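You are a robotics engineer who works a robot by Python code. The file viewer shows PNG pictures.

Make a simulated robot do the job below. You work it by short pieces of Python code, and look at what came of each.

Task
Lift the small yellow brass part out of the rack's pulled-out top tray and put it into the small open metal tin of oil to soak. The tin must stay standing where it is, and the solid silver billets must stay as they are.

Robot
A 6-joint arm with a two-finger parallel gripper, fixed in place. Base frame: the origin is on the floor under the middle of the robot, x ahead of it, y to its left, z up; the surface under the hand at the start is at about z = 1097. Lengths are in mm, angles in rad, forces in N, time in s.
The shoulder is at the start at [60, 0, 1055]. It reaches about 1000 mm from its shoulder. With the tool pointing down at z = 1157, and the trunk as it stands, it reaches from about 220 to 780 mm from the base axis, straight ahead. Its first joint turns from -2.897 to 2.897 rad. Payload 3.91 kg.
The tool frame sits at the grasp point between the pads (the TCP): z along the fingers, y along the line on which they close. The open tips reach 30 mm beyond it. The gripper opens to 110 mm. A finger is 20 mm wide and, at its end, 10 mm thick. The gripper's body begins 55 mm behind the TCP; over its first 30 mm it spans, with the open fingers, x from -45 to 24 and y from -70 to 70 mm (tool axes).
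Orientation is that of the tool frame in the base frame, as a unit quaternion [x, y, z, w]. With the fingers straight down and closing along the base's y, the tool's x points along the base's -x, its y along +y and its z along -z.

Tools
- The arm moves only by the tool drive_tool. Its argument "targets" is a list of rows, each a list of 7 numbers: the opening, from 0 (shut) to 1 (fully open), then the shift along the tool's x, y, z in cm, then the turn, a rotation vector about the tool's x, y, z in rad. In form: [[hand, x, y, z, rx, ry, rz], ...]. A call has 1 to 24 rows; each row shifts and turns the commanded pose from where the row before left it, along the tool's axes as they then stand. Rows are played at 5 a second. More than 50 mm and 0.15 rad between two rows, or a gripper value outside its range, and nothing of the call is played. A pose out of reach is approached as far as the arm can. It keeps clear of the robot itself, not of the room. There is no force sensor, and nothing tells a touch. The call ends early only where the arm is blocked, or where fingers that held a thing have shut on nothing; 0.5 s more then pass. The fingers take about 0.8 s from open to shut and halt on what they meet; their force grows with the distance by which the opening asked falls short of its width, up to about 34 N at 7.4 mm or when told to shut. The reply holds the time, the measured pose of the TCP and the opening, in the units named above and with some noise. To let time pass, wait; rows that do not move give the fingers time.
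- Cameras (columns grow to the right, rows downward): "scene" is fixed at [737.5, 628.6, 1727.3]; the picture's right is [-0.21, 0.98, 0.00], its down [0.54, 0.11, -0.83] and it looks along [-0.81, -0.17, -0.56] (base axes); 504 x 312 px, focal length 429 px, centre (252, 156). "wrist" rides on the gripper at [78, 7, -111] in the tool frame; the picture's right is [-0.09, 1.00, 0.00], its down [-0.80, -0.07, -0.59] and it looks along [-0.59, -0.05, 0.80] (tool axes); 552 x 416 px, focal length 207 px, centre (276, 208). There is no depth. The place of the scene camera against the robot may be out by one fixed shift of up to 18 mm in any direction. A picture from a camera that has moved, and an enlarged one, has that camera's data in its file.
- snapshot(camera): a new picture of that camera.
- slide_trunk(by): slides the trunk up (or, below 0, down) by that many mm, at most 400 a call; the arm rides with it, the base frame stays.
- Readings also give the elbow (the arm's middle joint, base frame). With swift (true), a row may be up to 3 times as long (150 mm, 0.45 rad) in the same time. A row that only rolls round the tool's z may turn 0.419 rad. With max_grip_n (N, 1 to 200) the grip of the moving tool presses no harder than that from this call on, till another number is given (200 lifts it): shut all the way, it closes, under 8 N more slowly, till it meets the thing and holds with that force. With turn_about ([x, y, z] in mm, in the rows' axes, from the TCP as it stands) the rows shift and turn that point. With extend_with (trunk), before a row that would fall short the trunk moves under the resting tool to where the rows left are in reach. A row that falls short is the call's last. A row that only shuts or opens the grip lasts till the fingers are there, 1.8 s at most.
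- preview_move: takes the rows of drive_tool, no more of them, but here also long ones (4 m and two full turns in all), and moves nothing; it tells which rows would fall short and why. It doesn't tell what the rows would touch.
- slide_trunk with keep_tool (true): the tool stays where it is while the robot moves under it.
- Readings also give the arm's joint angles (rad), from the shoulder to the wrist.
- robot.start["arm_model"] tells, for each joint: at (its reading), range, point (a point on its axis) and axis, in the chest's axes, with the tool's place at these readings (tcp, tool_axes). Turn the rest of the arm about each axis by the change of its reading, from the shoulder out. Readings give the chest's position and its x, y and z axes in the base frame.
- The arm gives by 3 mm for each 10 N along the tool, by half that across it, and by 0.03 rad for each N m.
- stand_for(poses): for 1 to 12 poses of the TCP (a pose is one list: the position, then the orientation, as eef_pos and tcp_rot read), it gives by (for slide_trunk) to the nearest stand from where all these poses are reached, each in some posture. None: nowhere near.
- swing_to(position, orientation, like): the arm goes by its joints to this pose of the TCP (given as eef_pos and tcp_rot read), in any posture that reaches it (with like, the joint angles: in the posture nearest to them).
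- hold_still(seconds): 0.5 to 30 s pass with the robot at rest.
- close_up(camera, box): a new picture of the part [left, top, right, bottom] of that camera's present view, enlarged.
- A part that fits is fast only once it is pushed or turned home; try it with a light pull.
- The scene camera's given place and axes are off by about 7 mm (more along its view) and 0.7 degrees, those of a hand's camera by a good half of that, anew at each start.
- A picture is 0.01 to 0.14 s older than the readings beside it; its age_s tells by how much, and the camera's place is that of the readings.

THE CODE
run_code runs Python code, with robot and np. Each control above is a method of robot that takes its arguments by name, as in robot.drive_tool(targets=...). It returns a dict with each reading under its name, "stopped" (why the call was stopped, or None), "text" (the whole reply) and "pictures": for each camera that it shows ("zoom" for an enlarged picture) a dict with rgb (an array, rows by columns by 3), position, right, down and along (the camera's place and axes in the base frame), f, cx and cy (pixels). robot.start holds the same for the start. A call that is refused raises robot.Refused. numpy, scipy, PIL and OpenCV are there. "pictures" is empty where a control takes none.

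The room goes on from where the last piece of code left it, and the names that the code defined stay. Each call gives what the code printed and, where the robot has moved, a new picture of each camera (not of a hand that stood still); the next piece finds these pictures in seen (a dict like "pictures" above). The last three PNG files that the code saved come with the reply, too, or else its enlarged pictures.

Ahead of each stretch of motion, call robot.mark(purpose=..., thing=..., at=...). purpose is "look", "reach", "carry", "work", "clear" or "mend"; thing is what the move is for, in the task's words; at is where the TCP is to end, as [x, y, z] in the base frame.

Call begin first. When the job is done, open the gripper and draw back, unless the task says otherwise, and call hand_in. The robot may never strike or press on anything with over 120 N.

Request:
begin()

```text
The code runs in /workdir/runs/start0.
time_s: 0.0
eef_pos: [143.1, 329.2, 1378.3]
tcp_rot: [0.0, 1.0, 0.0, 0.0]
gripper_width: 109.8
joint angles: [-1.515, 0.073, 0.0, 1.089, 0.0, 1.977, 1.515]
elbow: [58.5, -16.5, 1486.1]
trunk travel left (down, up): [-470.0, 70.0]
chest position: [-0.3, 1.4, 1054.1]
chest axes: [[1.0, 0.0, 0.0004], [0.0, 1.0, -0.0007], [-0.0004, 0.0007, 1.0]]
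at 0 s; pictures: scene, wrist
```

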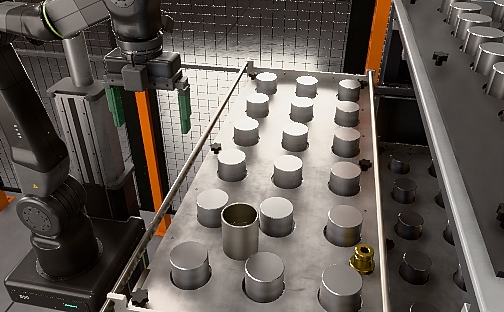

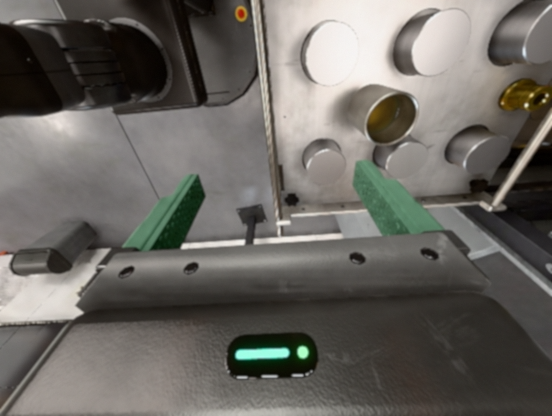

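```python
from PIL import Image
print(robot.start.keys())
for k,p in robot.start['pictures'].items():
    print(k,{a:b for a,b in p.items() if a!='rgb'})
print(robot.start['arm_model'])
z1=robot.close_up(camera='scene',box=[320,220,404,290])
z2=robot.close_up(camera='scene',box=[198,190,282,274])
z3=robot.close_up(camera='wrist',box=[460,50,552,142])
for z in (z1,z2,z3):
    p=z['pictures']['zoom'];print(p['rgb'].shape,{a:b for a,b in p.items() if a!='rgb'})
```

```text
dict_keys(['stopped', 'text', 'time_s', 'eef_pos', 'tcp_rot', 'gripper_width', 'joint angles', 'elbow', 'trunk travel left (down, up)', 'chest position', 'chest axes', 'pictures', 'arm_model'])
scene {'position': array([ 737.5,  628.6, 1727.3]), 'right': array([-0.2053,  0.9787,  0.    ]), 'down': array([ 0.5444,  0.1142, -0.831 ]), 'along': array([-0.8133, -0.1706, -0.5562]), 'f': 428.6, 'cx': 252.0, 'cy': 156.0, 'age_s': 0.107}
wrist {'position': array([  63.4,  334.8, 1489.6]), 'right': array([8.670e-02, 9.962e-01, 1.000e-04]), 'down': array([ 0.801 , -0.0698,  0.5946]), 'along': array([ 0.5923, -0.0515, -0.804 ]), 'f': 207.1, 'cx': 276.0, 'cy': 208.0, 'age_s': 0.047}
{'at': [-1.51547, 0.07418, 0.0, 1.08978, 0.0, 1.97763, 1.51547], 'range': [[-2.86234, 2.86234], [-1.46608, 2.05949], [0.0, 0.0], [0.03491, 2.6529], [-2.86234, 2.86234], [-2.00713, 2.00713], [-3.00197, 3.00197]], 'point': [[60.3, -0.6, -179.9], [60.4, -0.8, 0.1], [61.0, 8.7, 128.7], [59.6, -19.1, 432.6], [66.5, 106.3, 432.4], [144.0, 327.1, 529.4], [144.0, 327.2, 459.4]], 'axis': [[-0.0004, 0.0007, -1.0], [-0.9985, 0.0553, 0.0004], [0.0, 0.0, 0.0], [-0.9985, 0.0553, 0.0004], [0.051, 0.9166, 0.3964], [-0.9985, 0.0553, 0.0004], [-0.0003, 0.0008, -1.0]], 'slides': [False, False, False, False, False, False, False], 'tcp': [143.9, 327.3, 324.4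], 'tool_axes': [[-1.0, 0.0, 0.0003], [0.0, 1.0, 0.0008], [-0.0003, 0.0008, -1.0]]}
(312, 504, 3) {'position': array([ 737.5,  628.6, 1727.3]), 'right': array([-0.2053,  0.9787,  0.    ]), 'down': array([ 0.5444,  0.1142, -0.831 ]), 'along': array([-0.8133, -0.1706, -0.5562]), 'f': 1910.4, 'cx': -238.3, 'cy': -285.3, 'age_s': 0.107}
(312, 504, 3) {'position': array([ 737.5,  628.6, 1727.3]), 'right': array([-0.2053,  0.9787,  0.    ]), 'down': array([ 0.5444,  0.1142, -0.831 ]), 'along': array([-0.8133, -0.1706, -0.5562]), 'f': 1592.0, 'cx': 296.6, 'cy': -126.3, 'age_s': 0.107}
(416, 552, 3) {'position': array([  63.4,  334.8, 1489.6]), 'right': array([8.670e-02, 9.962e-01, 1.000e-04]), 'down': array([ 0.801 , -0.0698,  0.5946]), 'along': array([ 0.5923, -0.0515, -0.804 ]), 'f': 936.6, 'cx': -696.0, 'cy': 714.4, 'age_s': 0.047}
at 0 s; pictures: 002_zoom.png, 003_zoom.png, 004_zoom.png
```

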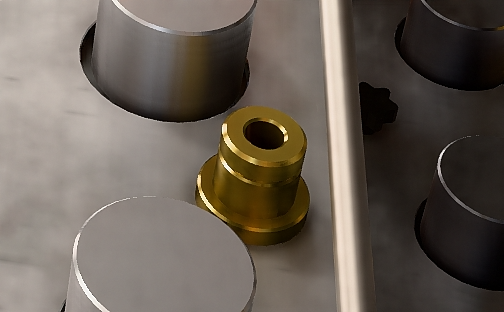

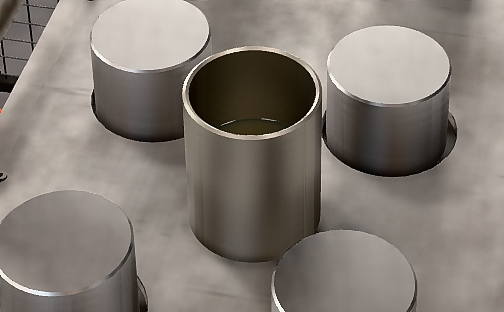

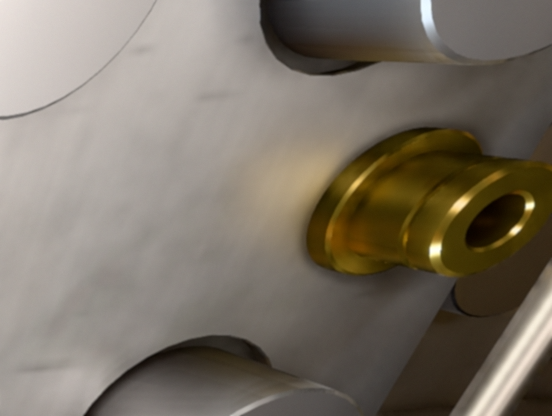

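```python
import cv2
from scipy.spatial.transform import Rotation as Rot
S=robot.start['pictures']['scene'];W=robot.start['pictures']['wrist']
def ray(p,u,v):
    d=p['along']+p['right']*(u-p['cx'])/p['f']+p['down']*(v-p['cy'])/p['f']
    return np.array(p['position'],float),d/np.linalg.norm(d)
def tri(*rs):
    A=np.zeros((3,3));b=np.zeros(3)
    for o,d in rs:
        M=np.eye(3)-np.outer(d,d);A+=M;b+=M@o
    x=np.linalg.solve(A,b)
    return x.round(1),[round(float(np.linalg.norm(np.cross(x-o,d))),1) for o,d in rs]
def onz(p,u,v,z):
    o,d=ray(p,u,v);return (o+d*(z-o[2])/d[2]).round(1)
def proj(p,X):
    d=np.array(X,float)-p['position'];z=d@p['along']
    return np.array([p['cx']+p['f']*(d@p['right'])/z,p['cy']+p['f']*(d@p['down'])/z]).T
P1,P2,P3=[z['pictures']['zoom'] for z in (z1,z2,z3)]
print('brass top',tri(ray(P1,264,133),ray(P3,496,219)))
z4=robot.close_up(camera='wrist',box=[335,70,445,160]);P4=z4['pictures']['zoom']
z5=robot.close_up(camera='scene',box=[130,170,400,312]);P5=z5['pictures']['zoom']
z6=robot.close_up(camera='wrist',box=[250,0,552,240]);P6=z6['pictures']['zoom']
```

```text
brass top (array([ 149. ,  717. , 1147.5]), [0.9, 0.9])
at 0 s; pictures: 005_zoom.png, 006_zoom.png, 007_zoom.png
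```

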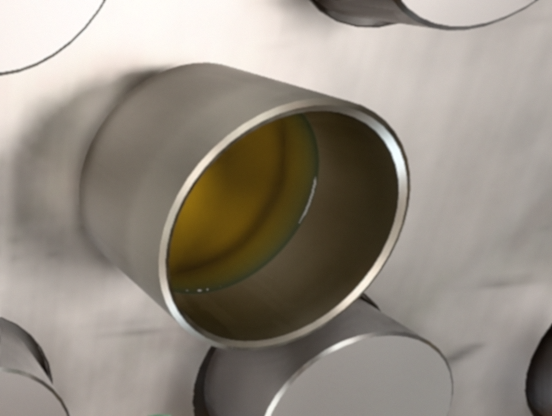

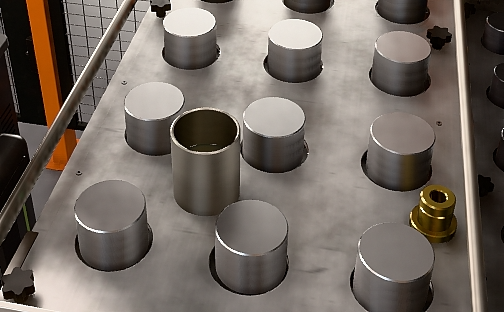

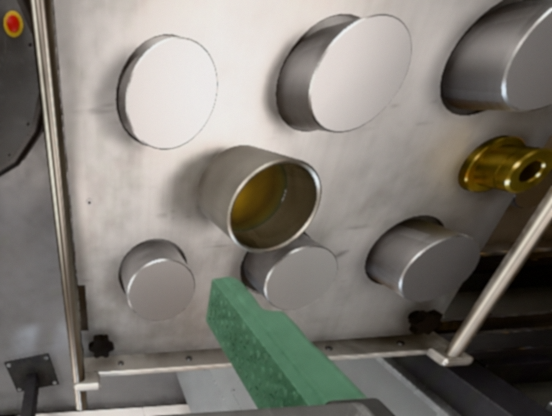

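```python
from scipy.optimize import least_squares
def fitc(obs,x0,fixz=None):
    def res(q):
        z=q[2] if fixz is None else fixz
        r=[]
        for p,pts in obs:
            for u,v in pts:
                o,d=ray(p,u,v);X=o+d*(z-o[2])/d[2]
                r.append(np.hypot(X[0]-q[0],X[1]-q[1])-q[3])
        return r
    s=least_squares(res,x0);return s.x.round(1),np.round(s.fun,1)
print('tin rim outer',fitc([(P2,[(183,92),(322,92),(252,46),(252,140)]),(P4,[(160,270),(409,180),(320,100),(240,348),(200,160),(360,292)])],[190,520,1180,30]))
print('brass top',fitc([(P1,[(220,135),(307,141),(264,106),(264,167)]),(P3,[(430,252),(455,276),(525,160),(470,188),(520,251)])],[149,717,1147,15]))
print('billets')
for n,a,b in [('A',(154,101),(168,91)),('B',(274,116),(360,72)),('D',(110,203),(160,289)),('E',(251,227),(301,277)),('F',(396,251),(437,266))]:
    print(n,tri(ray(P5,*a),ray(P6,*b)))
print('screw',tri(ray(P5,79,172),ray(P6,89,202)))
print('knob',tri(ray(P5,18,282),ray(P6,101,347)))
def big(p,name,s=2):
    im=Image.fromarray(p['rgb']);im.resize((im.width*s,im.height*s),Image.LANCZOS).save(name)
big(S,'s.png',3);big(W,'w.png',2);big(P1,'p1.png',3)
```

```text
tin rim outer (array([ 149.3,  484.2, 1190.7,   34.9]), array([ 1.6, -1.6, -0.1,  0.9, -1.4,  1.3,  0.2, -0.9, -0.1,  0.2]))
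brass top (array([ 150.1,  717.4, 1146.8,   17.3]), array([ 1.8, -1. , -0.8,  1. , -1.6, -1.3,  0.8, -0.2,  1.3]))
billets
A (array([  67.9,  404.7, 1149.5]), [1.7, 1.7])
B (array([  69.1,  542.2, 1153.5]), [2.2, 2.2])
D (array([ 229.3,  407.4, 1153.2]), [1.2, 1.2])
E (array([ 229.1,  546.1, 1152.2]), [2.0, 2.0])
F (array([ 229.3,  678.5, 1150.4]), [0.6, 0.6])
screw (array([ 151.2,  341.5, 1105.7]), [1.4, 1.4])
knob (array([ 314.3,  346. , 1125.6]), [0.8, 0.8])
at 0 s; pictures: s.png, w.png, p1.png
```

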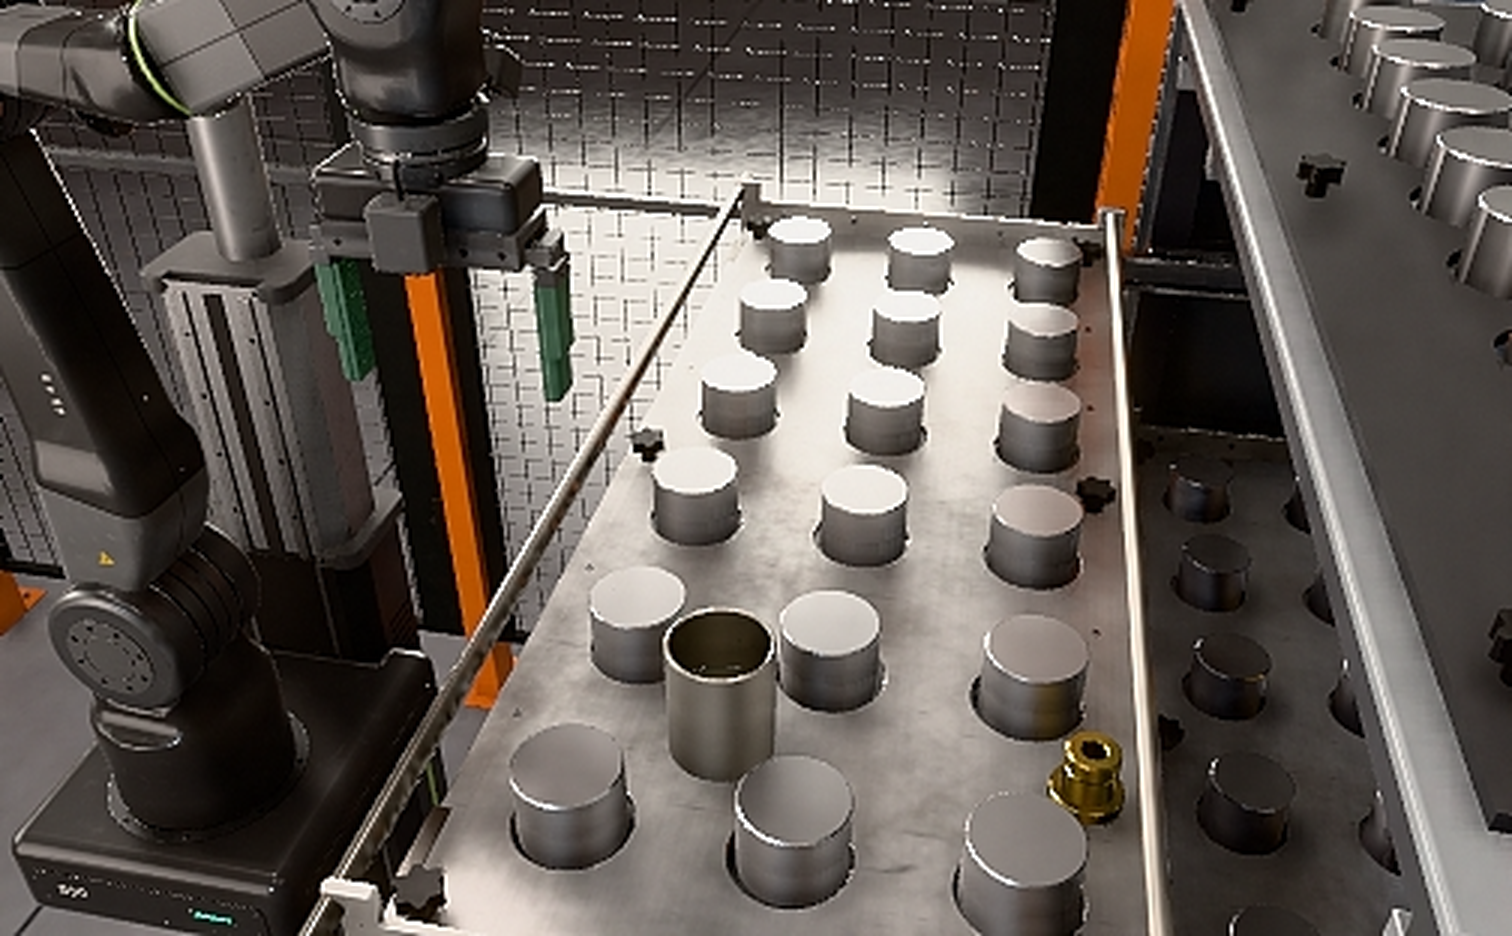

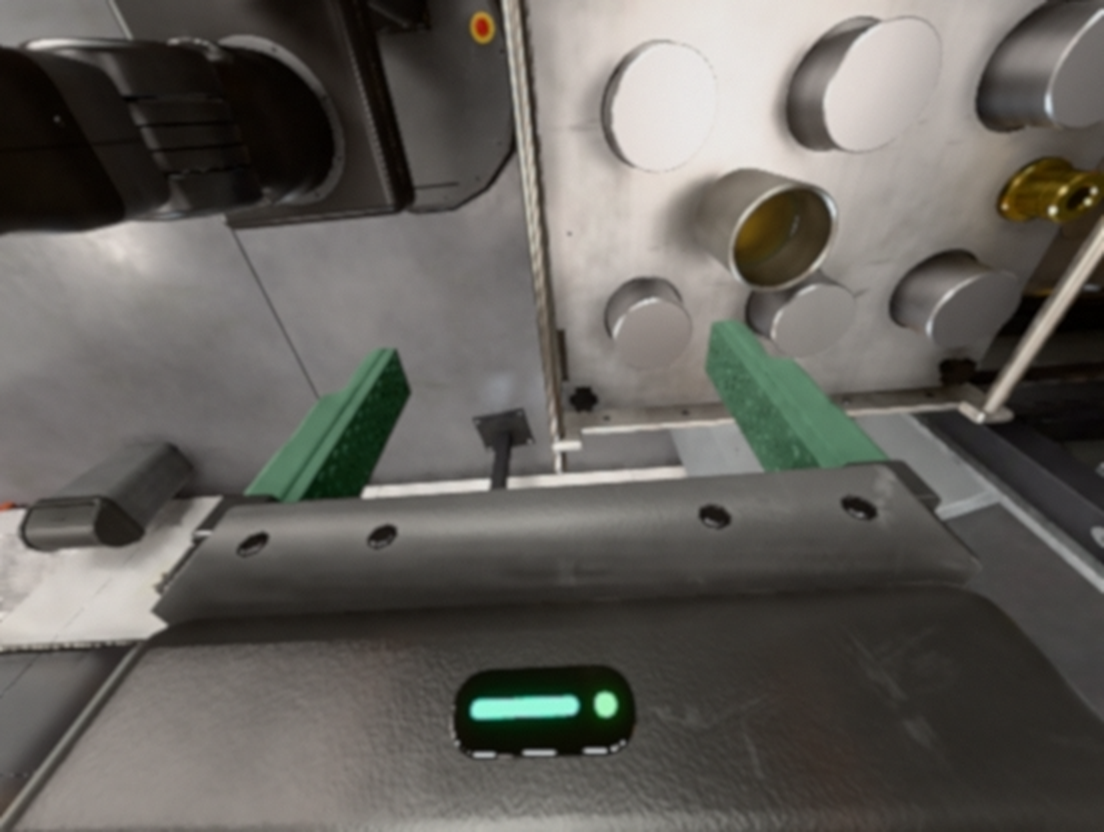

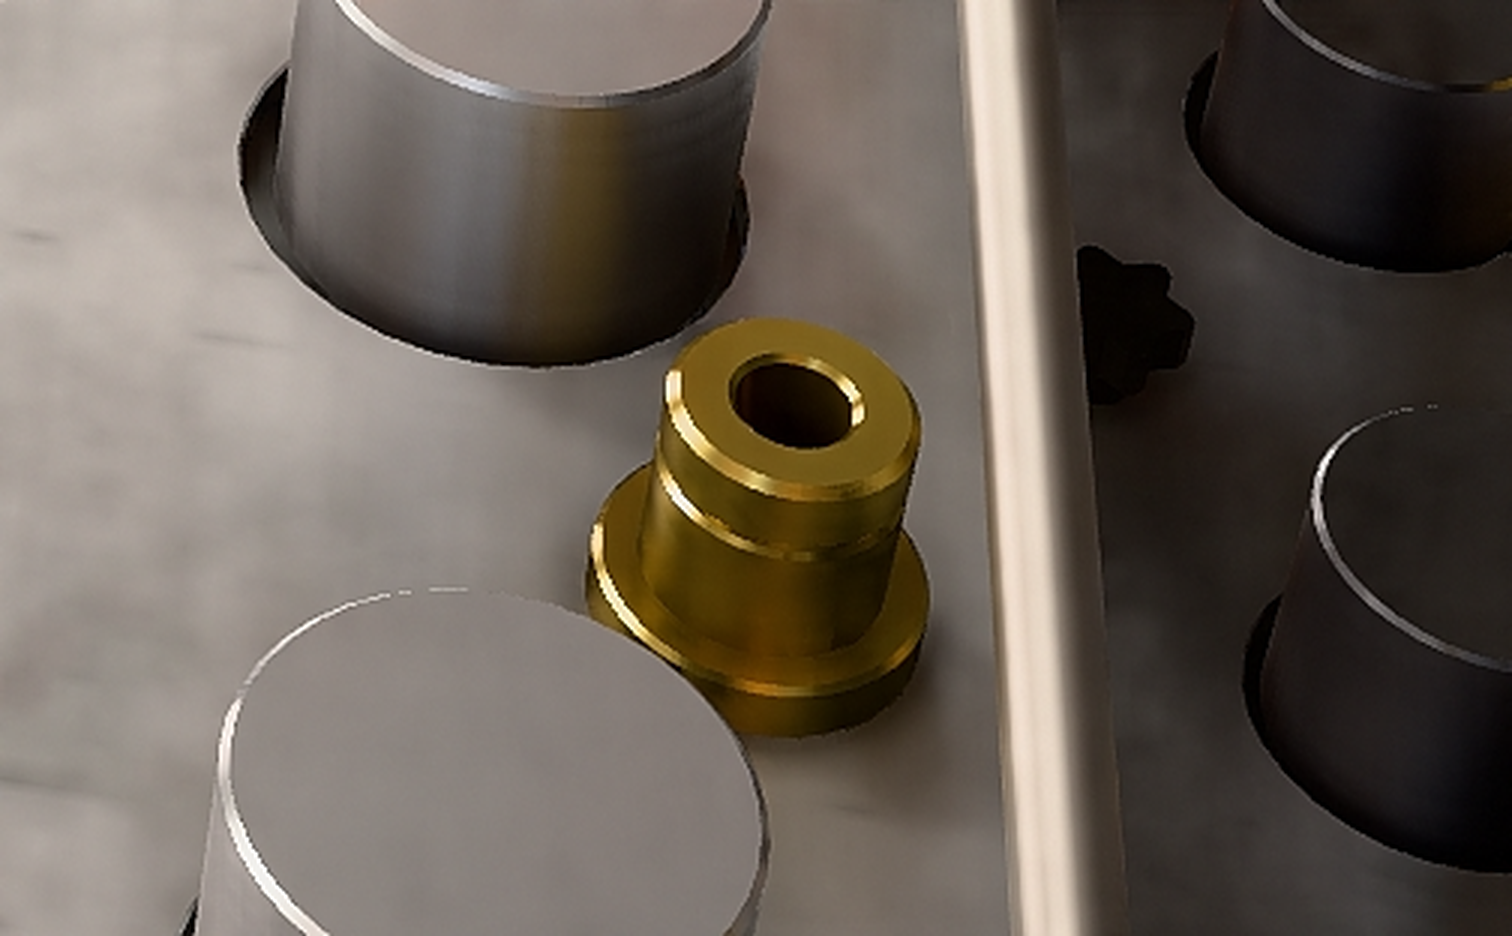

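```python
def plane(p,a,b):
    o,d1=ray(p,*a);_,d2=ray(p,*b);n=np.cross(d1,d2);n/=np.linalg.norm(n);return n,n@o
n1,c1=plane(S,(1112/3,230/3),(1158/3,900/3));n2,c2=plane(W,(988/2,410/2),(1100/2,235/2))
for x in (0,150,300):
    print('rail',np.linalg.solve([n1,n2,[1,0,0]],[c1,c2,x]).round(1))
n1,c1=plane(S,(742/3,195/3),(345/3,875/3));n2,c2=plane(W,(515/2,0),(558/2,430/2))
for x in (0,150,300):
    print('rail front',np.linalg.solve([n1,n2,[1,0,0]],[c1,c2,x]).round(1))
for z in (1200,1250,1300,1350,1400,1450):
    print(z,onz(S,1180/3,10/3,z),onz(S,1420/3,900/3,z), 'billets',onz(S,1398/3,20/3,z),onz(S,1422/3,55/3,z),onz(S,1458/3,98/3,z), 'w',np.linalg.norm(onz(S,1371/3,52/3,z)-onz(S,1474/3,58/3,z)))
print(proj(S,[[143.1,329.2-60,1348.3],[143.1,329.2+60,1348.3]])*3)
z7=robot.close_up(camera='scene',box=[95,70,205,140]);P7=z7['pictures']['zoom']
z8=robot.close_up(camera='scene',box=[340,0,504,312]);P8=z8['pictures']['zoom']
def draw(p,ptsets,name,s=2):
    im=cv2.resize(np.ascontiguousarray(p['rgb']),None,fx=s,fy=s,interpolation=cv2.INTER_CUBIC)
    for pts in ptsets:
        uv=proj(p,pts)*s
        cv2.polylines(im,[np.round(uv*16).astype(np.int32)],True,(255,0,0),1,cv2.LINE_AA,4)
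    Image.fromarray(im).save(name)
T=np.array([143.1,329.2,1378.3])
draw(P7,[[T+[a,s*b,-30] for a,b in ((-10,55),(10,55),(10,65),(-10,65))] for s in (1,-1)],'p7.png',3)
draw(W,[[T+[a,s*b,-30] for a,b in ((-10,55),(10,55),(10,65),(-10,65))] for s in (1,-1)],'w.png',3)
big(P8,'p8.png',2)
```

```text
rail [   0.   747.1 1148.7]
rail [ 150.   747.8 1150.5]
rail [ 300.   748.5 1152.2]
rail front [   0.   318.1 1156.9]
rail front [ 150.   318.1 1157.7]
rail front [ 300.   318.1 1158.5]
1200 [-1440.8   854.5  1200. ] [ 272.7  864.1 1200. ] billets [-1448.5  1178.9  1200. ] [-1257.5  1174.8  1200. ] [-1062.   1178.8  1200. ] w 136.50717929837975
1250 [-1234.3   833.   1250. ] [ 316.8  841.8 1250. ] billets [-1241.2  1126.7  1250. ] [-1068.4  1123.   1250. ] [-891.3 1126.7 1250. ] w 123.60582510545358
1300 [-1027.7   811.6  1300. ] [ 360.8  819.5 1300. ] billets [-1033.9  1074.5  1300. ] [-879.2 1071.2 1300. ] [-720.7 1074.5 1300. ] w 110.60650975417317
1350 [-821.2  790.2 1350. ] [ 404.9  797.1 1350. ] billets [-826.7 1022.3 1350. ] [-690.  1019.4 1350. ] [-550.1 1022.3 1350. ] w 97.7051175732367
1400 [-614.6  768.8 1400. ] [ 449.   774.8 1400. ] billets [-619.4  970.2 1400. ] [-500.8  967.6 1400. ] [-379.4  970.1 1400. ] w 84.80477580891309
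1450 [-408.1  747.4 1450. ] [ 493.1  752.5 1450. ] billets [-412.1  918.  1450. ] [-311.7  915.8 1450. ] [-208.8  918.  1450. ] w 71.8034121751884
[[365.06469645 383.44307249]
 [559.61332324 405.0595437 ]]
at 0 s; pictures: p7.png, w.png, p8.png
```

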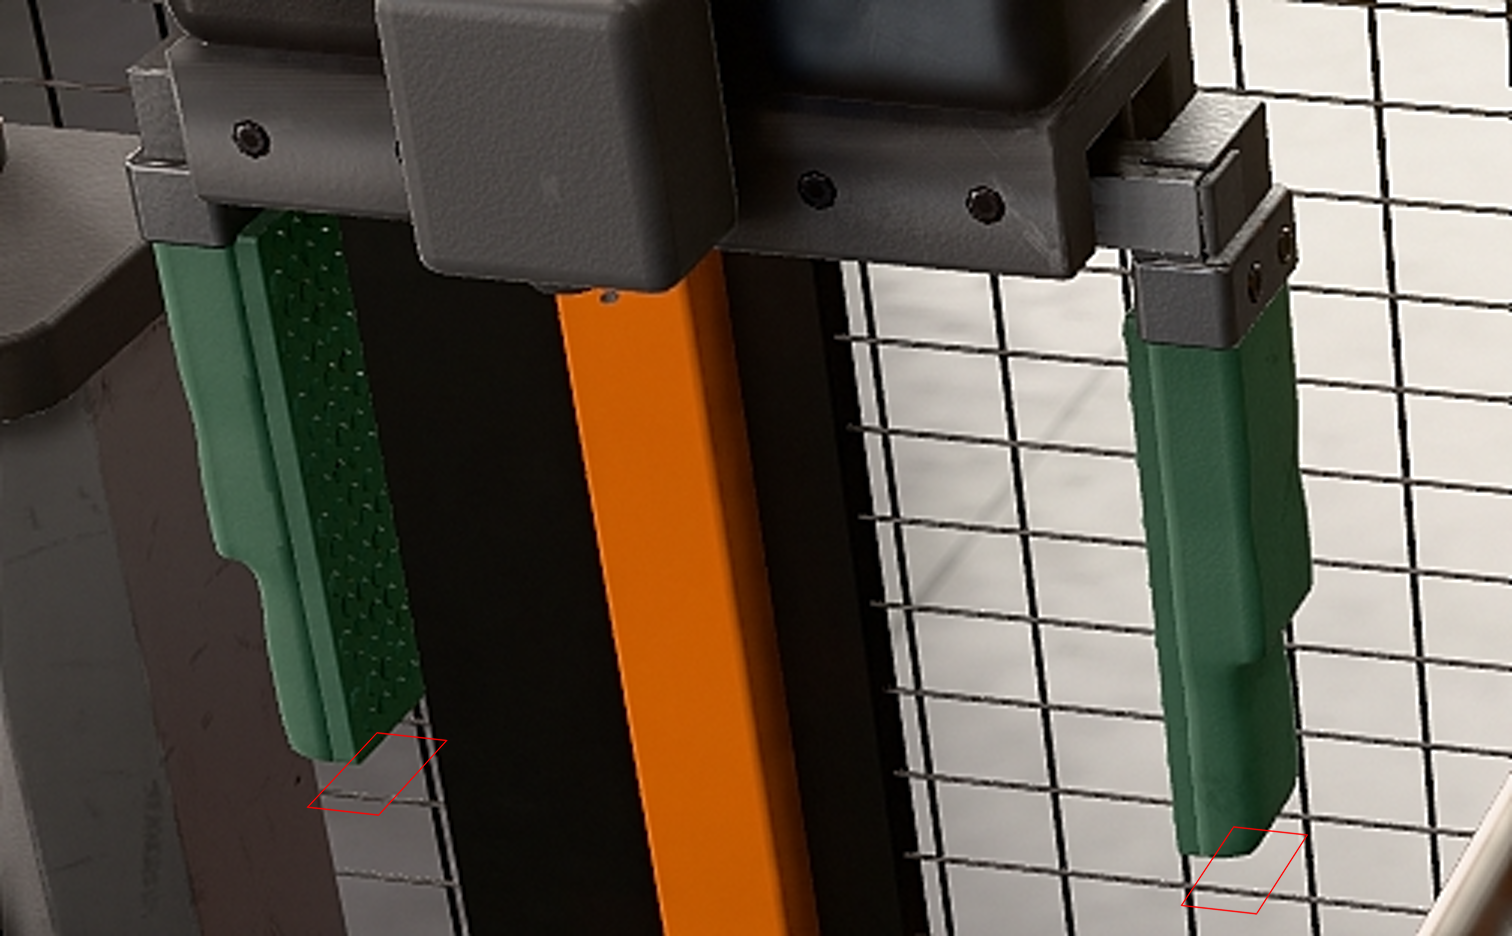

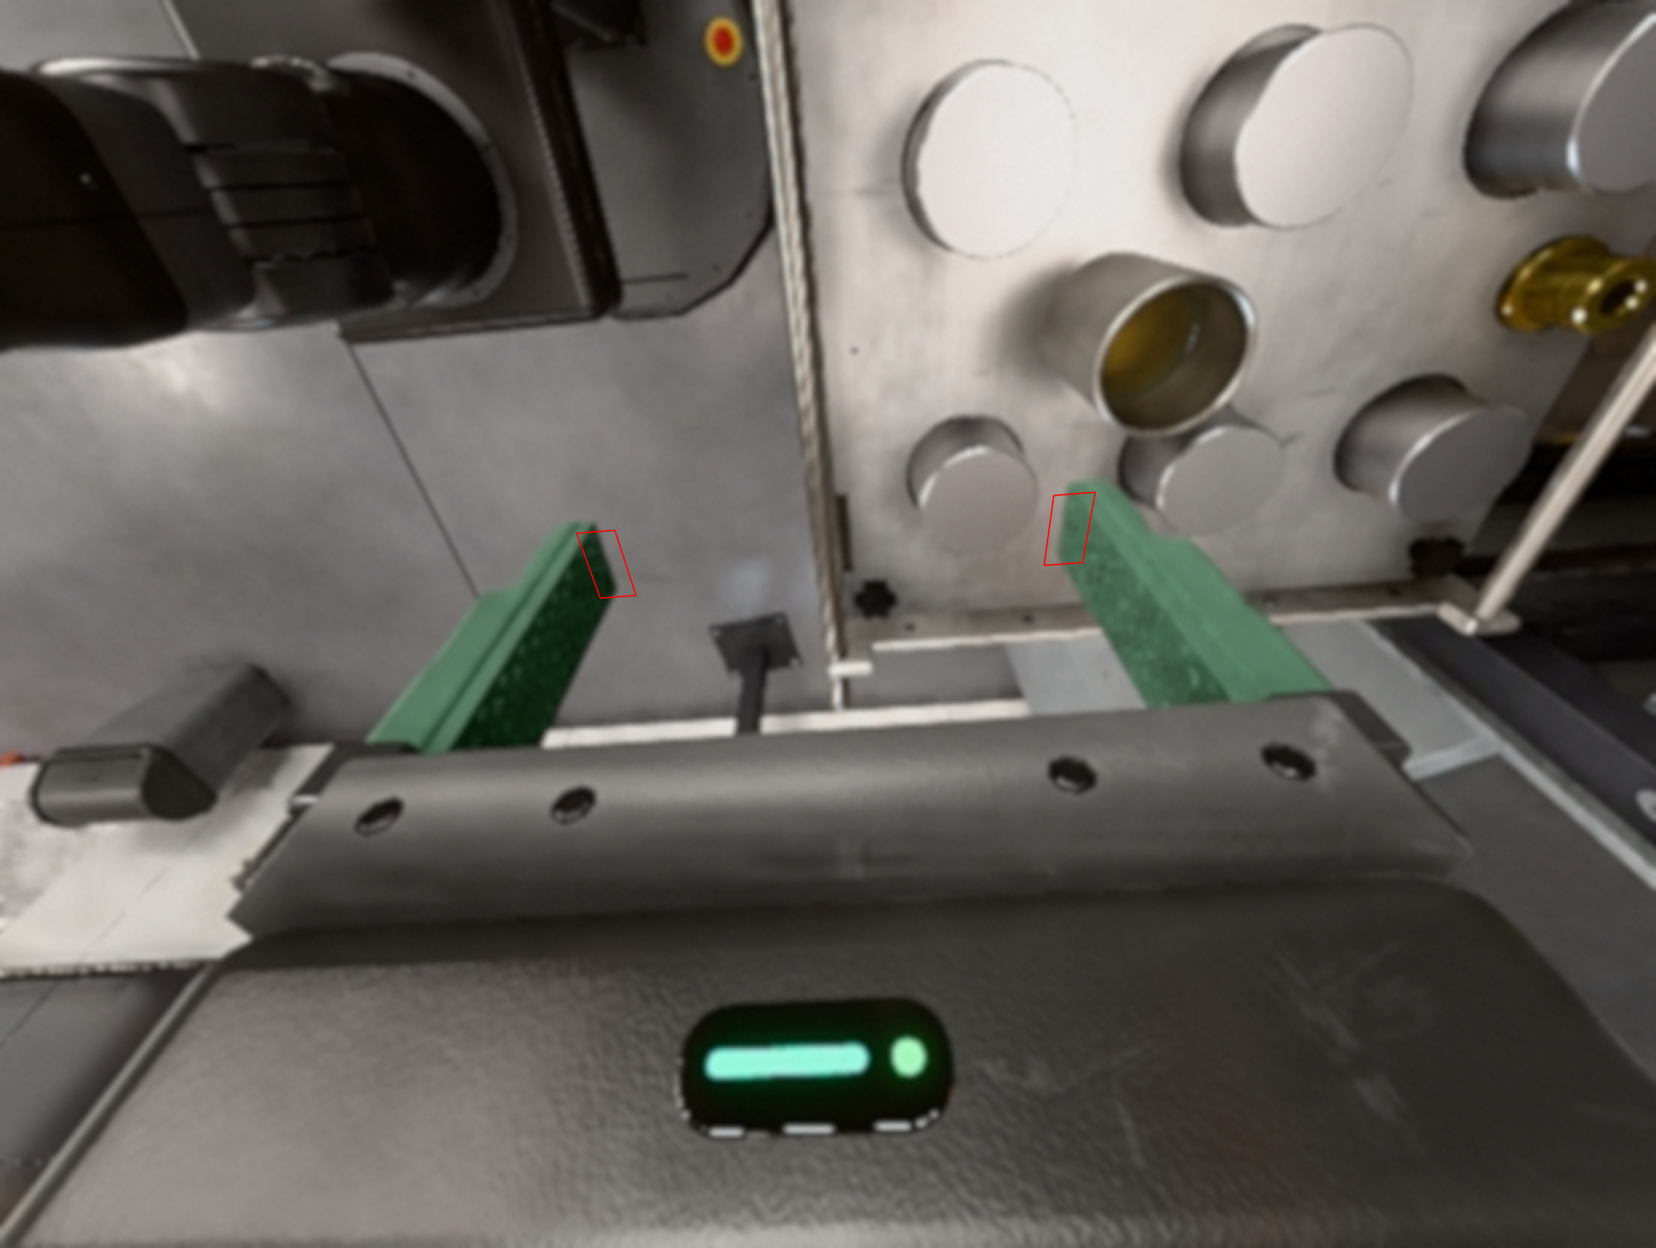

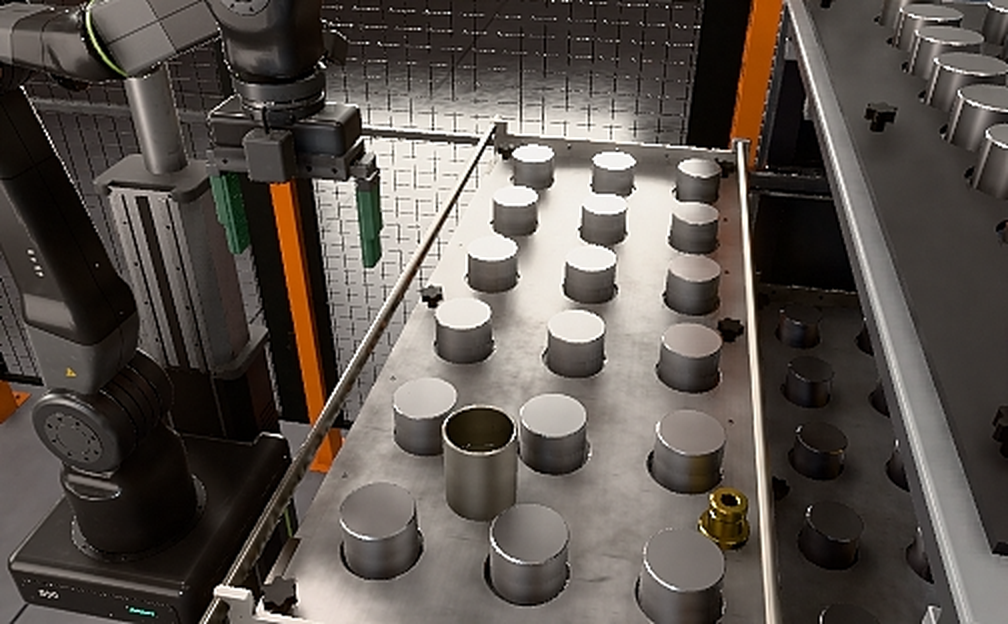

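```python
def cu(cam,box):
    return robot.close_up(camera=cam,box=box)['pictures']['zoom']
def bright(p,name,s=2,g=0.55):
    a=(255*(p['rgb']/255.)**g).astype(np.uint8);im=Image.fromarray(a);im.resize((im.width*s,im.height*s),Image.LANCZOS).save(name)
Q1=cu('scene',[340,0,504,110]);Q2=cu('scene',[340,200,504,312]);Q3=cu('scene',[70,0,220,95])
bright(Q1,'q1.png');bright(Q2,'q2.png');bright(Q3,'q3.png')
```

```text
at 0 s; pictures: q1.png, q2.png, q3.png
```

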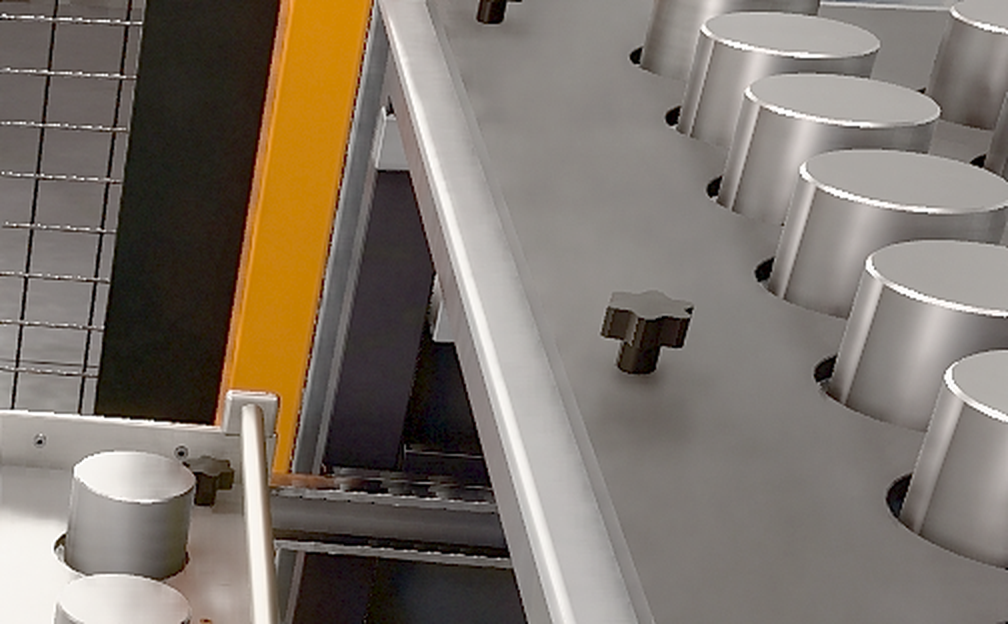

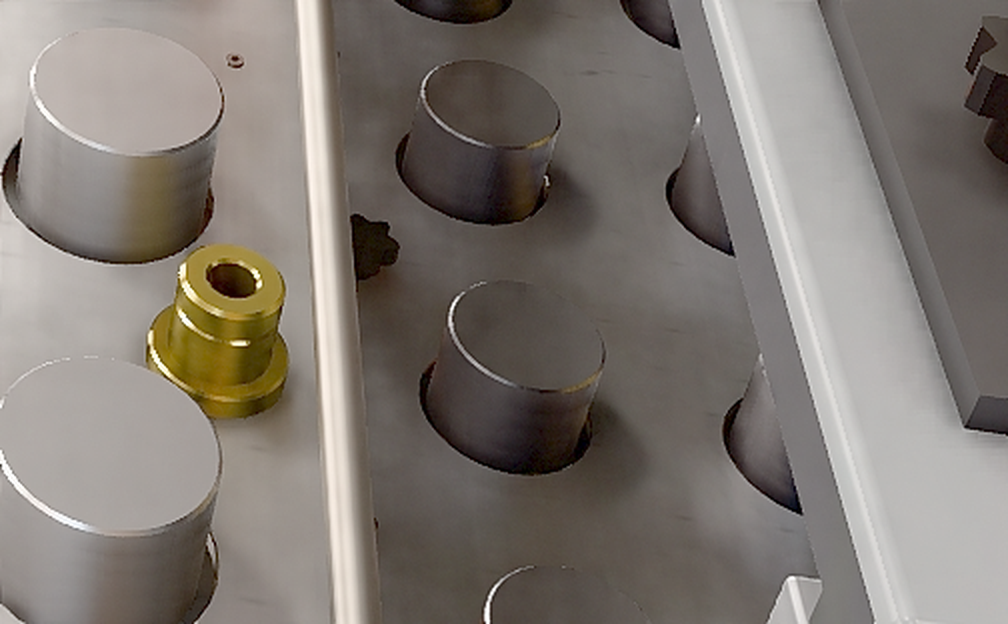

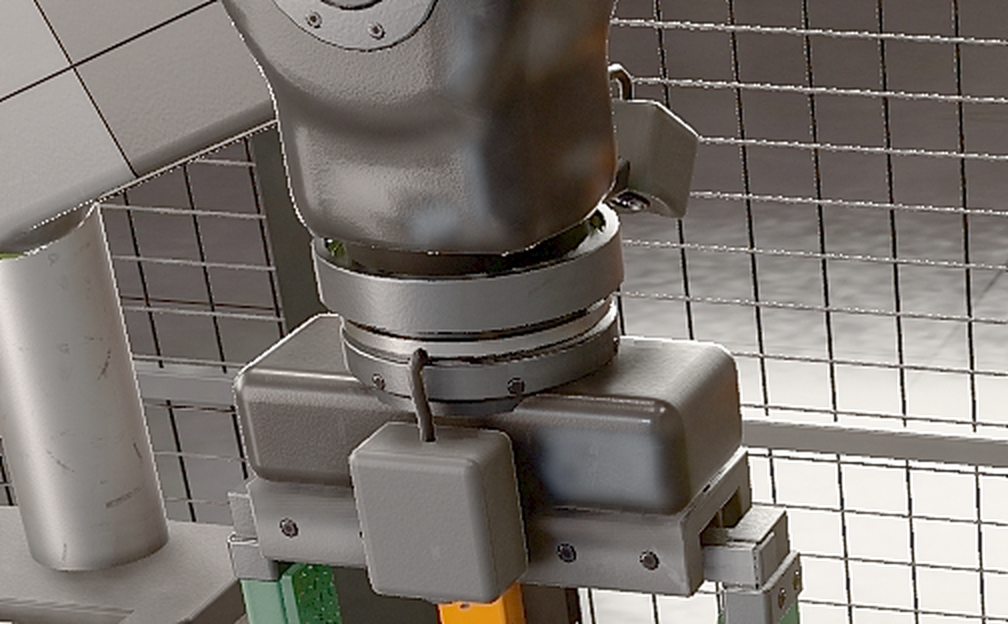

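```python
for z in (1300,1340,1380,1420):
    print(z,'low edge',onz(Q1,385/2,90/2,z),onz(Q1,527/2,620/2,z),onz(Q2,668/2,0,z),onz(Q2,838/2,620/2,z),'top edge',onz(Q2,708/2,0,z),'plate corner',onz(Q2,978/2,396/2,z),'knob',onz(Q1,647/2,305/2,z))
print('tray knobs',onz(S,1095/3,490/3,1127),onz(S,647/3,438/3,1127))
# wrist housing extent in +y
def onx(p,u,v,x):
    o,d=ray(p,u,v);return (o+d*(x-o[0])/d[0]).round(1)
print([onx(Q3,u/2,v/2,143) for u,v in ((222,0),(615,0),(612,150),(278,130),(315,260),(622,260))])
R0=Rot.from_quat([0,1,0,0]);Rg=Rot.from_euler('z',90,degrees=True)*R0
print(Rg.as_matrix().round(2),Rg.as_quat())
cmd={'p':np.array([143.1,329.2,1378.3]),'R':R0}
def rows_for(poses,p=None,R=None):
    p=cmd['p'].copy() if p is None else p;R=cmd['R'] if R is None else R;rows=[]
    for g,q,Q in poses:
        q=np.array(q,float)
        rows.append([float(g)]+list(map(float,R.inv().apply(q-p)/10))+list(map(float,(R.inv()*Q).as_rotvec())));p=q;R=Q
    return rows
r=robot.preview_move(targets=rows_for([(0.5,[150,600,1280],Rg),(0.5,[150,717,1210],Rg),(0.5,[150,717,1160],Rg),(0.3,[150,690,1230],Rg),(0.3,[150,484,1280],Rg),(0.3,[150,484,1190],Rg)]))
print(r['text'])
```

```text
1300 low edge [-853.7  803.9 1300. ] [-136.8  811.  1300. ] [ 172.1  813.2 1300. ] [ 377.6  816.3 1300. ] top edge [ 169.8  824.2 1300. ] plate corner [ 307.   860.6 1300. ] knob [-496.   905.9 1300. ]
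1340 low edge [-704.8  787.5 1340. ] [ -55.   793.9 1340. ] [ 225.   795.9 1340. ] [ 411.3  798.7 1340. ] top edge [ 222.9  805.8 1340. ] plate corner [ 347.3  838.9 1340. ] knob [-380.6  879.9 1340. ]
1380 low edge [-555.8  771.1 1380. ] [  26.9  776.9 1380. ] [ 277.9  778.7 1380. ] [ 444.9  781.1 1380. ] top edge [ 276.1  787.5 1380. ] plate corner [ 387.6  817.2 1380. ] knob [-265.1  854.  1380. ]
1420 low edge [-406.9  754.7 1420. ] [ 108.7  759.8 1420. ] [ 330.9  761.4 1420. ] [ 478.6  763.6 1420. ] top edge [ 329.2  769.2 1420. ] plate corner [ 427.9  795.5 1420. ] knob [-149.6  828.  1420. ]
tray knobs [-165.6  722.7 1127. ] [-166.7  342.1 1127. ]
[array([ 143. ,  277.7, 1566.7]), array([ 143. ,  372. , 1571.5]), array([ 143. ,  367.2, 1538.6]), array([ 143. ,  285.7, 1538.2]), array([ 143. ,  289.2, 1508. ]), array([ 143. ,  366.5, 1513.4])]
[[-0. -1.  0.]
 [-1.  0.  0.]
 [-0.  0. -1.]] [-0.70710678  0.70710678  0.          0.        ]
would fall short: row 2, 4 (row 2: joint 5 at its end (1 is at the shoulder); short by 34.0 mm and 0.0 rad; another posture of the arm reaches the last pose; with extend_with the robot looks for a place from which the rows are in reach)
at 0 s; pictures: scene, wrist
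```

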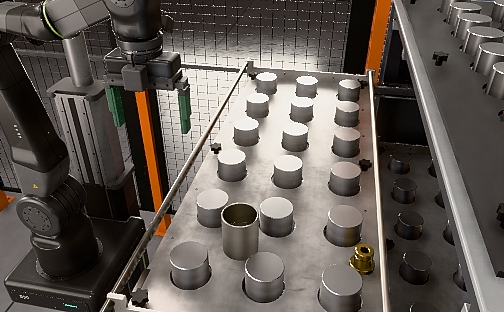

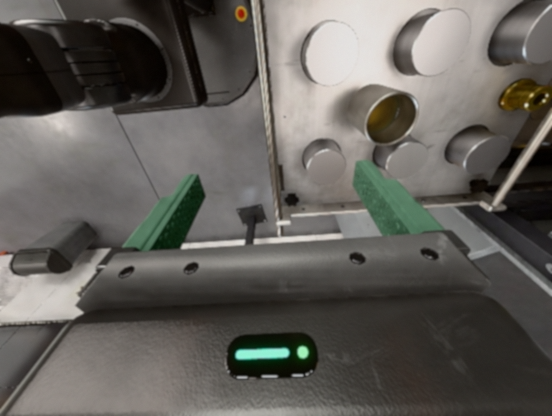

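```python
AM=robot.start['arm_model']
def fk(q,chest=np.array([-0.3,1.4,1054.1])):
    R=Rot.identity();t=np.zeros(3);pts=[]
    for i in range(7):
        a=np.array(AM['axis'][i]);p=np.array(AM['point'][i]);pts.append(R.apply(p)+t+chest)
        if not a.any():continue
        Ri=Rot.from_rotvec(a/np.linalg.norm(a)*(q[i]-AM['at'][i]))
        t=R.apply(p-Ri.apply(p))+t;R=R*Ri
    return R.apply(AM['tcp'])+t+chest,R*Rot.from_matrix(np.array(AM['tool_axes']).T),np.array(pts)
def ik(p,R,up=0):
    ch=np.array([-0.3,1.4,1054.1+up])
    def f(x):
        q=np.insert(x,2,0);a,b,_=fk(q,ch);return np.r_[a-p,300*(b*R.inv()).as_rotvec()]
    s=least_squares(f,[-1.5,0.5,1.5,0,1.9,0]);return s.x.round(3),round(s.cost,2)
for up in (0,35,65):
  for tilt in (0,4,8):
    Rt=Rot.from_euler('x',tilt,degrees=True)*Rg
    print(up,tilt,[ik(np.array(p),Rt,up)[0][4] for p in ([143,329,1378],[147,480,1330],[150,600,1280],[150,660,1240],[150,717,1200],[150,717,1160],[150,484,1280],[150,484,1190])])
print(robot.stand_for(poses=[list(p)+list(Rg.as_quat()) for p in ([150,660,1240],[150,717,1205],[150,717,1160],[150,484,1280],[150,484,1190])])['text'])
```

```text
0 0 [np.float64(1.977), np.float64(1.893), np.float64(1.917), np.float64(1.954), np.float64(2.158), np.float64(1.919), np.float64(1.753), np.float64(1.51)]
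0 4 [np.float64(1.909), np.float64(1.81), np.float64(1.816), np.float64(1.834), np.float64(1.934), np.float64(1.773), np.float64(1.672), np.float64(1.428)]
0 8 [np.float64(1.839), np.float64(1.727), np.float64(1.716), np.float64(1.719), np.float64(1.776), np.float64(1.643), np.float64(1.589), np.float64(1.345)]
35 0 [np.float64(1.879), np.float64(1.792), np.float64(1.808), np.float64(1.834), np.float64(1.941), np.float64(1.794), np.float64(1.657), np.float64(1.418)]
35 4 [np.float64(1.812), np.float64(1.71), np.float64(1.711), np.float64(1.723), np.float64(1.79), np.float64(1.665), np.float64(1.576), np.float64(1.336)]
35 8 [np.float64(1.743), np.float64(1.628), np.float64(1.614), np.float64(1.614), np.float64(1.658), np.float64(1.544), np.float64(1.493), np.float64(1.252)]
65 0 [np.float64(1.797), np.float64(1.708), np.float64(1.722), np.float64(1.744), np.float64(1.826), np.float64(1.706), np.float64(1.576), np.float64(1.34)]
65 4 [np.float64(1.73), np.float64(1.627), np.float64(1.627), np.float64(1.637), np.float64(1.694), np.float64(1.584), np.float64(1.495), np.float64(1.257)]
65 8 [np.float64(1.661), np.float64(1.545), np.float64(1.531), np.float64(1.532), np.float64(1.571), np.float64(1.467), np.float64(1.412), np.float64(1.173)]
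by: None
at 0 s; pictures: scene, wrist
```

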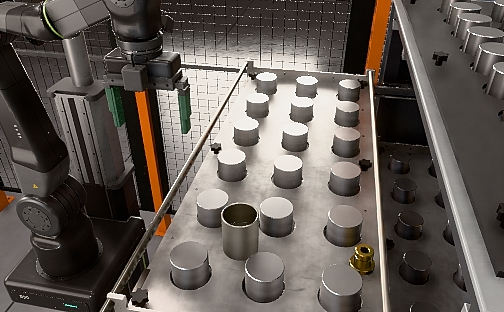

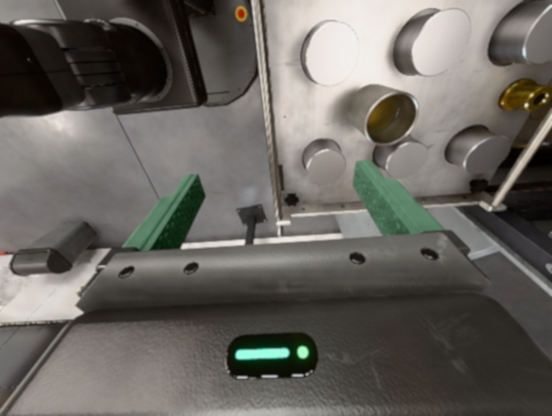

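```python
from scipy.spatial.transform import Slerp
Rt=Rot.from_euler('x',5,degrees=True)*Rg
r=robot.preview_move(targets=rows_for([(0.5,[150,685,1220],Rt),(0.5,[150,713,1195],Rt),(0.5,[150,716,1160],Rt),(0.3,[150,712,1195],Rt),(0.3,[150,650,1250],Rt),(0.3,[150,484,1280],Rt),(0.3,[150,484,1190],Rt)]))
print(r['text'])
q,_=ik(np.array([150,716,1160]),Rt);print(q,fk(np.insert(q,2,0))[2].round())
def prof(n,a=2):
    w=np.minimum(1,np.minimum(np.arange(1,n+1),np.arange(n,0,-1))/(a+1));return np.cumsum(w)/w.sum()
def go(poses,**k):
    rows=rows_for(poses)
    r=robot.drive_tool(targets=rows,**k)
    cmd['p']=np.array(poses[-1][1],float);cmd['R']=poses[-1][2];cmd['g']=poses[-1][0]
    print(r['text']);return r
if 'fall short: row' not in r['text']:
    sl=Slerp([0,1],Rot.concatenate([R0,Rt]));p0=cmd['p'].copy();p1=np.array([150,685,1220.])
    poses=[(1-0.5*s,p0+(p1-p0)*np.array([s,s,s**1.2]),sl(min(s,1))) for s in prof(14)]
    robot.mark(purpose='reach',thing='small yellow brass part',at=[150,716,1162])
    r1=go(poses)
```

```text
every row is in reach
[-1.536  1.017  0.304  0.003  1.735 -0.035] [[6.000e+01 1.000e+00 8.740e+02]
 [6.000e+01 1.000e+00 1.054e+03]
 [6.400e+01 1.100e+02 1.122e+03]
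 [7.200e+01 3.400e+02 1.323e+03]
 [7.600e+01 4.640e+02 1.303e+03]
 [1.500e+02 6.980e+02 1.364e+03]
 [1.500e+02 7.040e+02 1.294e+03]]
time_s: 4.2
eef_pos: [148.9, 682.2, 1221.7]
tcp_rot: [-0.706, 0.708, 0.029, 0.029]
gripper_width: 54.0
joint angles: [-1.534, 0.911, 0.0, 0.33, 0.005, 1.815, -0.035]
elbow: [70.4, 309.9, 1358.7]
joints allow a turn about the tool's z of: [2.967, -2.967]
trunk travel left (down, up): [-470.0, 70.0]
chest position: [-0.8, 3.4, 1054.5]
chest axes: [[1.0, 0.0, 0.0003], [0.0, 1.0, -0.0023], [-0.0003, 0.0023, 1.0]]
at 4 s; pictures: scene, wrist
```

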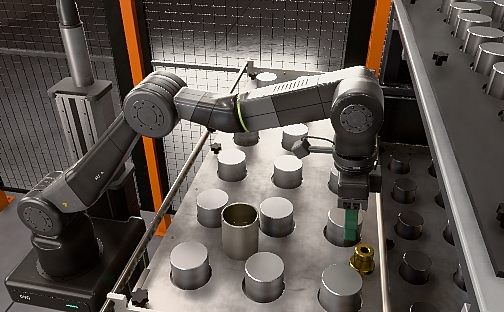

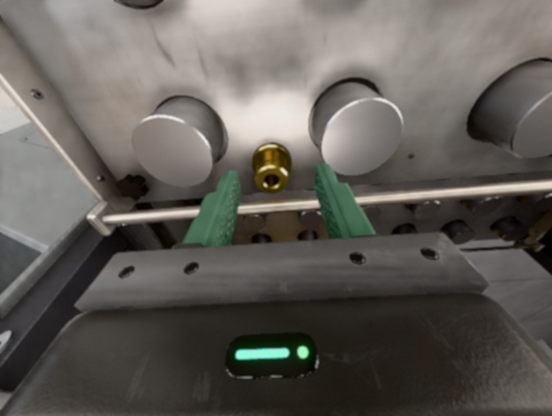

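```python
W1=seen['wrist'];S1=seen['scene']
A1=cu('wrist',[205,125,345,230]);A2=cu('scene',[315,195,400,285]);A3=cu('wrist',[110,50,430,250])
print({a:b for a,b in A1.items() if a!='rgb'})
big(A1,'a1.png',2);big(A2,'a2.png',3);big(A3,'a3.png',2)
```

```text
{'position': array([ 140.2,  596.5, 1325.3]), 'right': array([-0.9959,  0.0903,  0.01  ]), 'down': array([0.0744, 0.7492, 0.6582]), 'along': array([ 0.0519,  0.6562, -0.7528]), 'f': 816.7, 'cx': 279.9, 'cy': 328.3, 'age_s': 0.048}
at 4 s; pictures: a1.png, a2.png, a3.png
```

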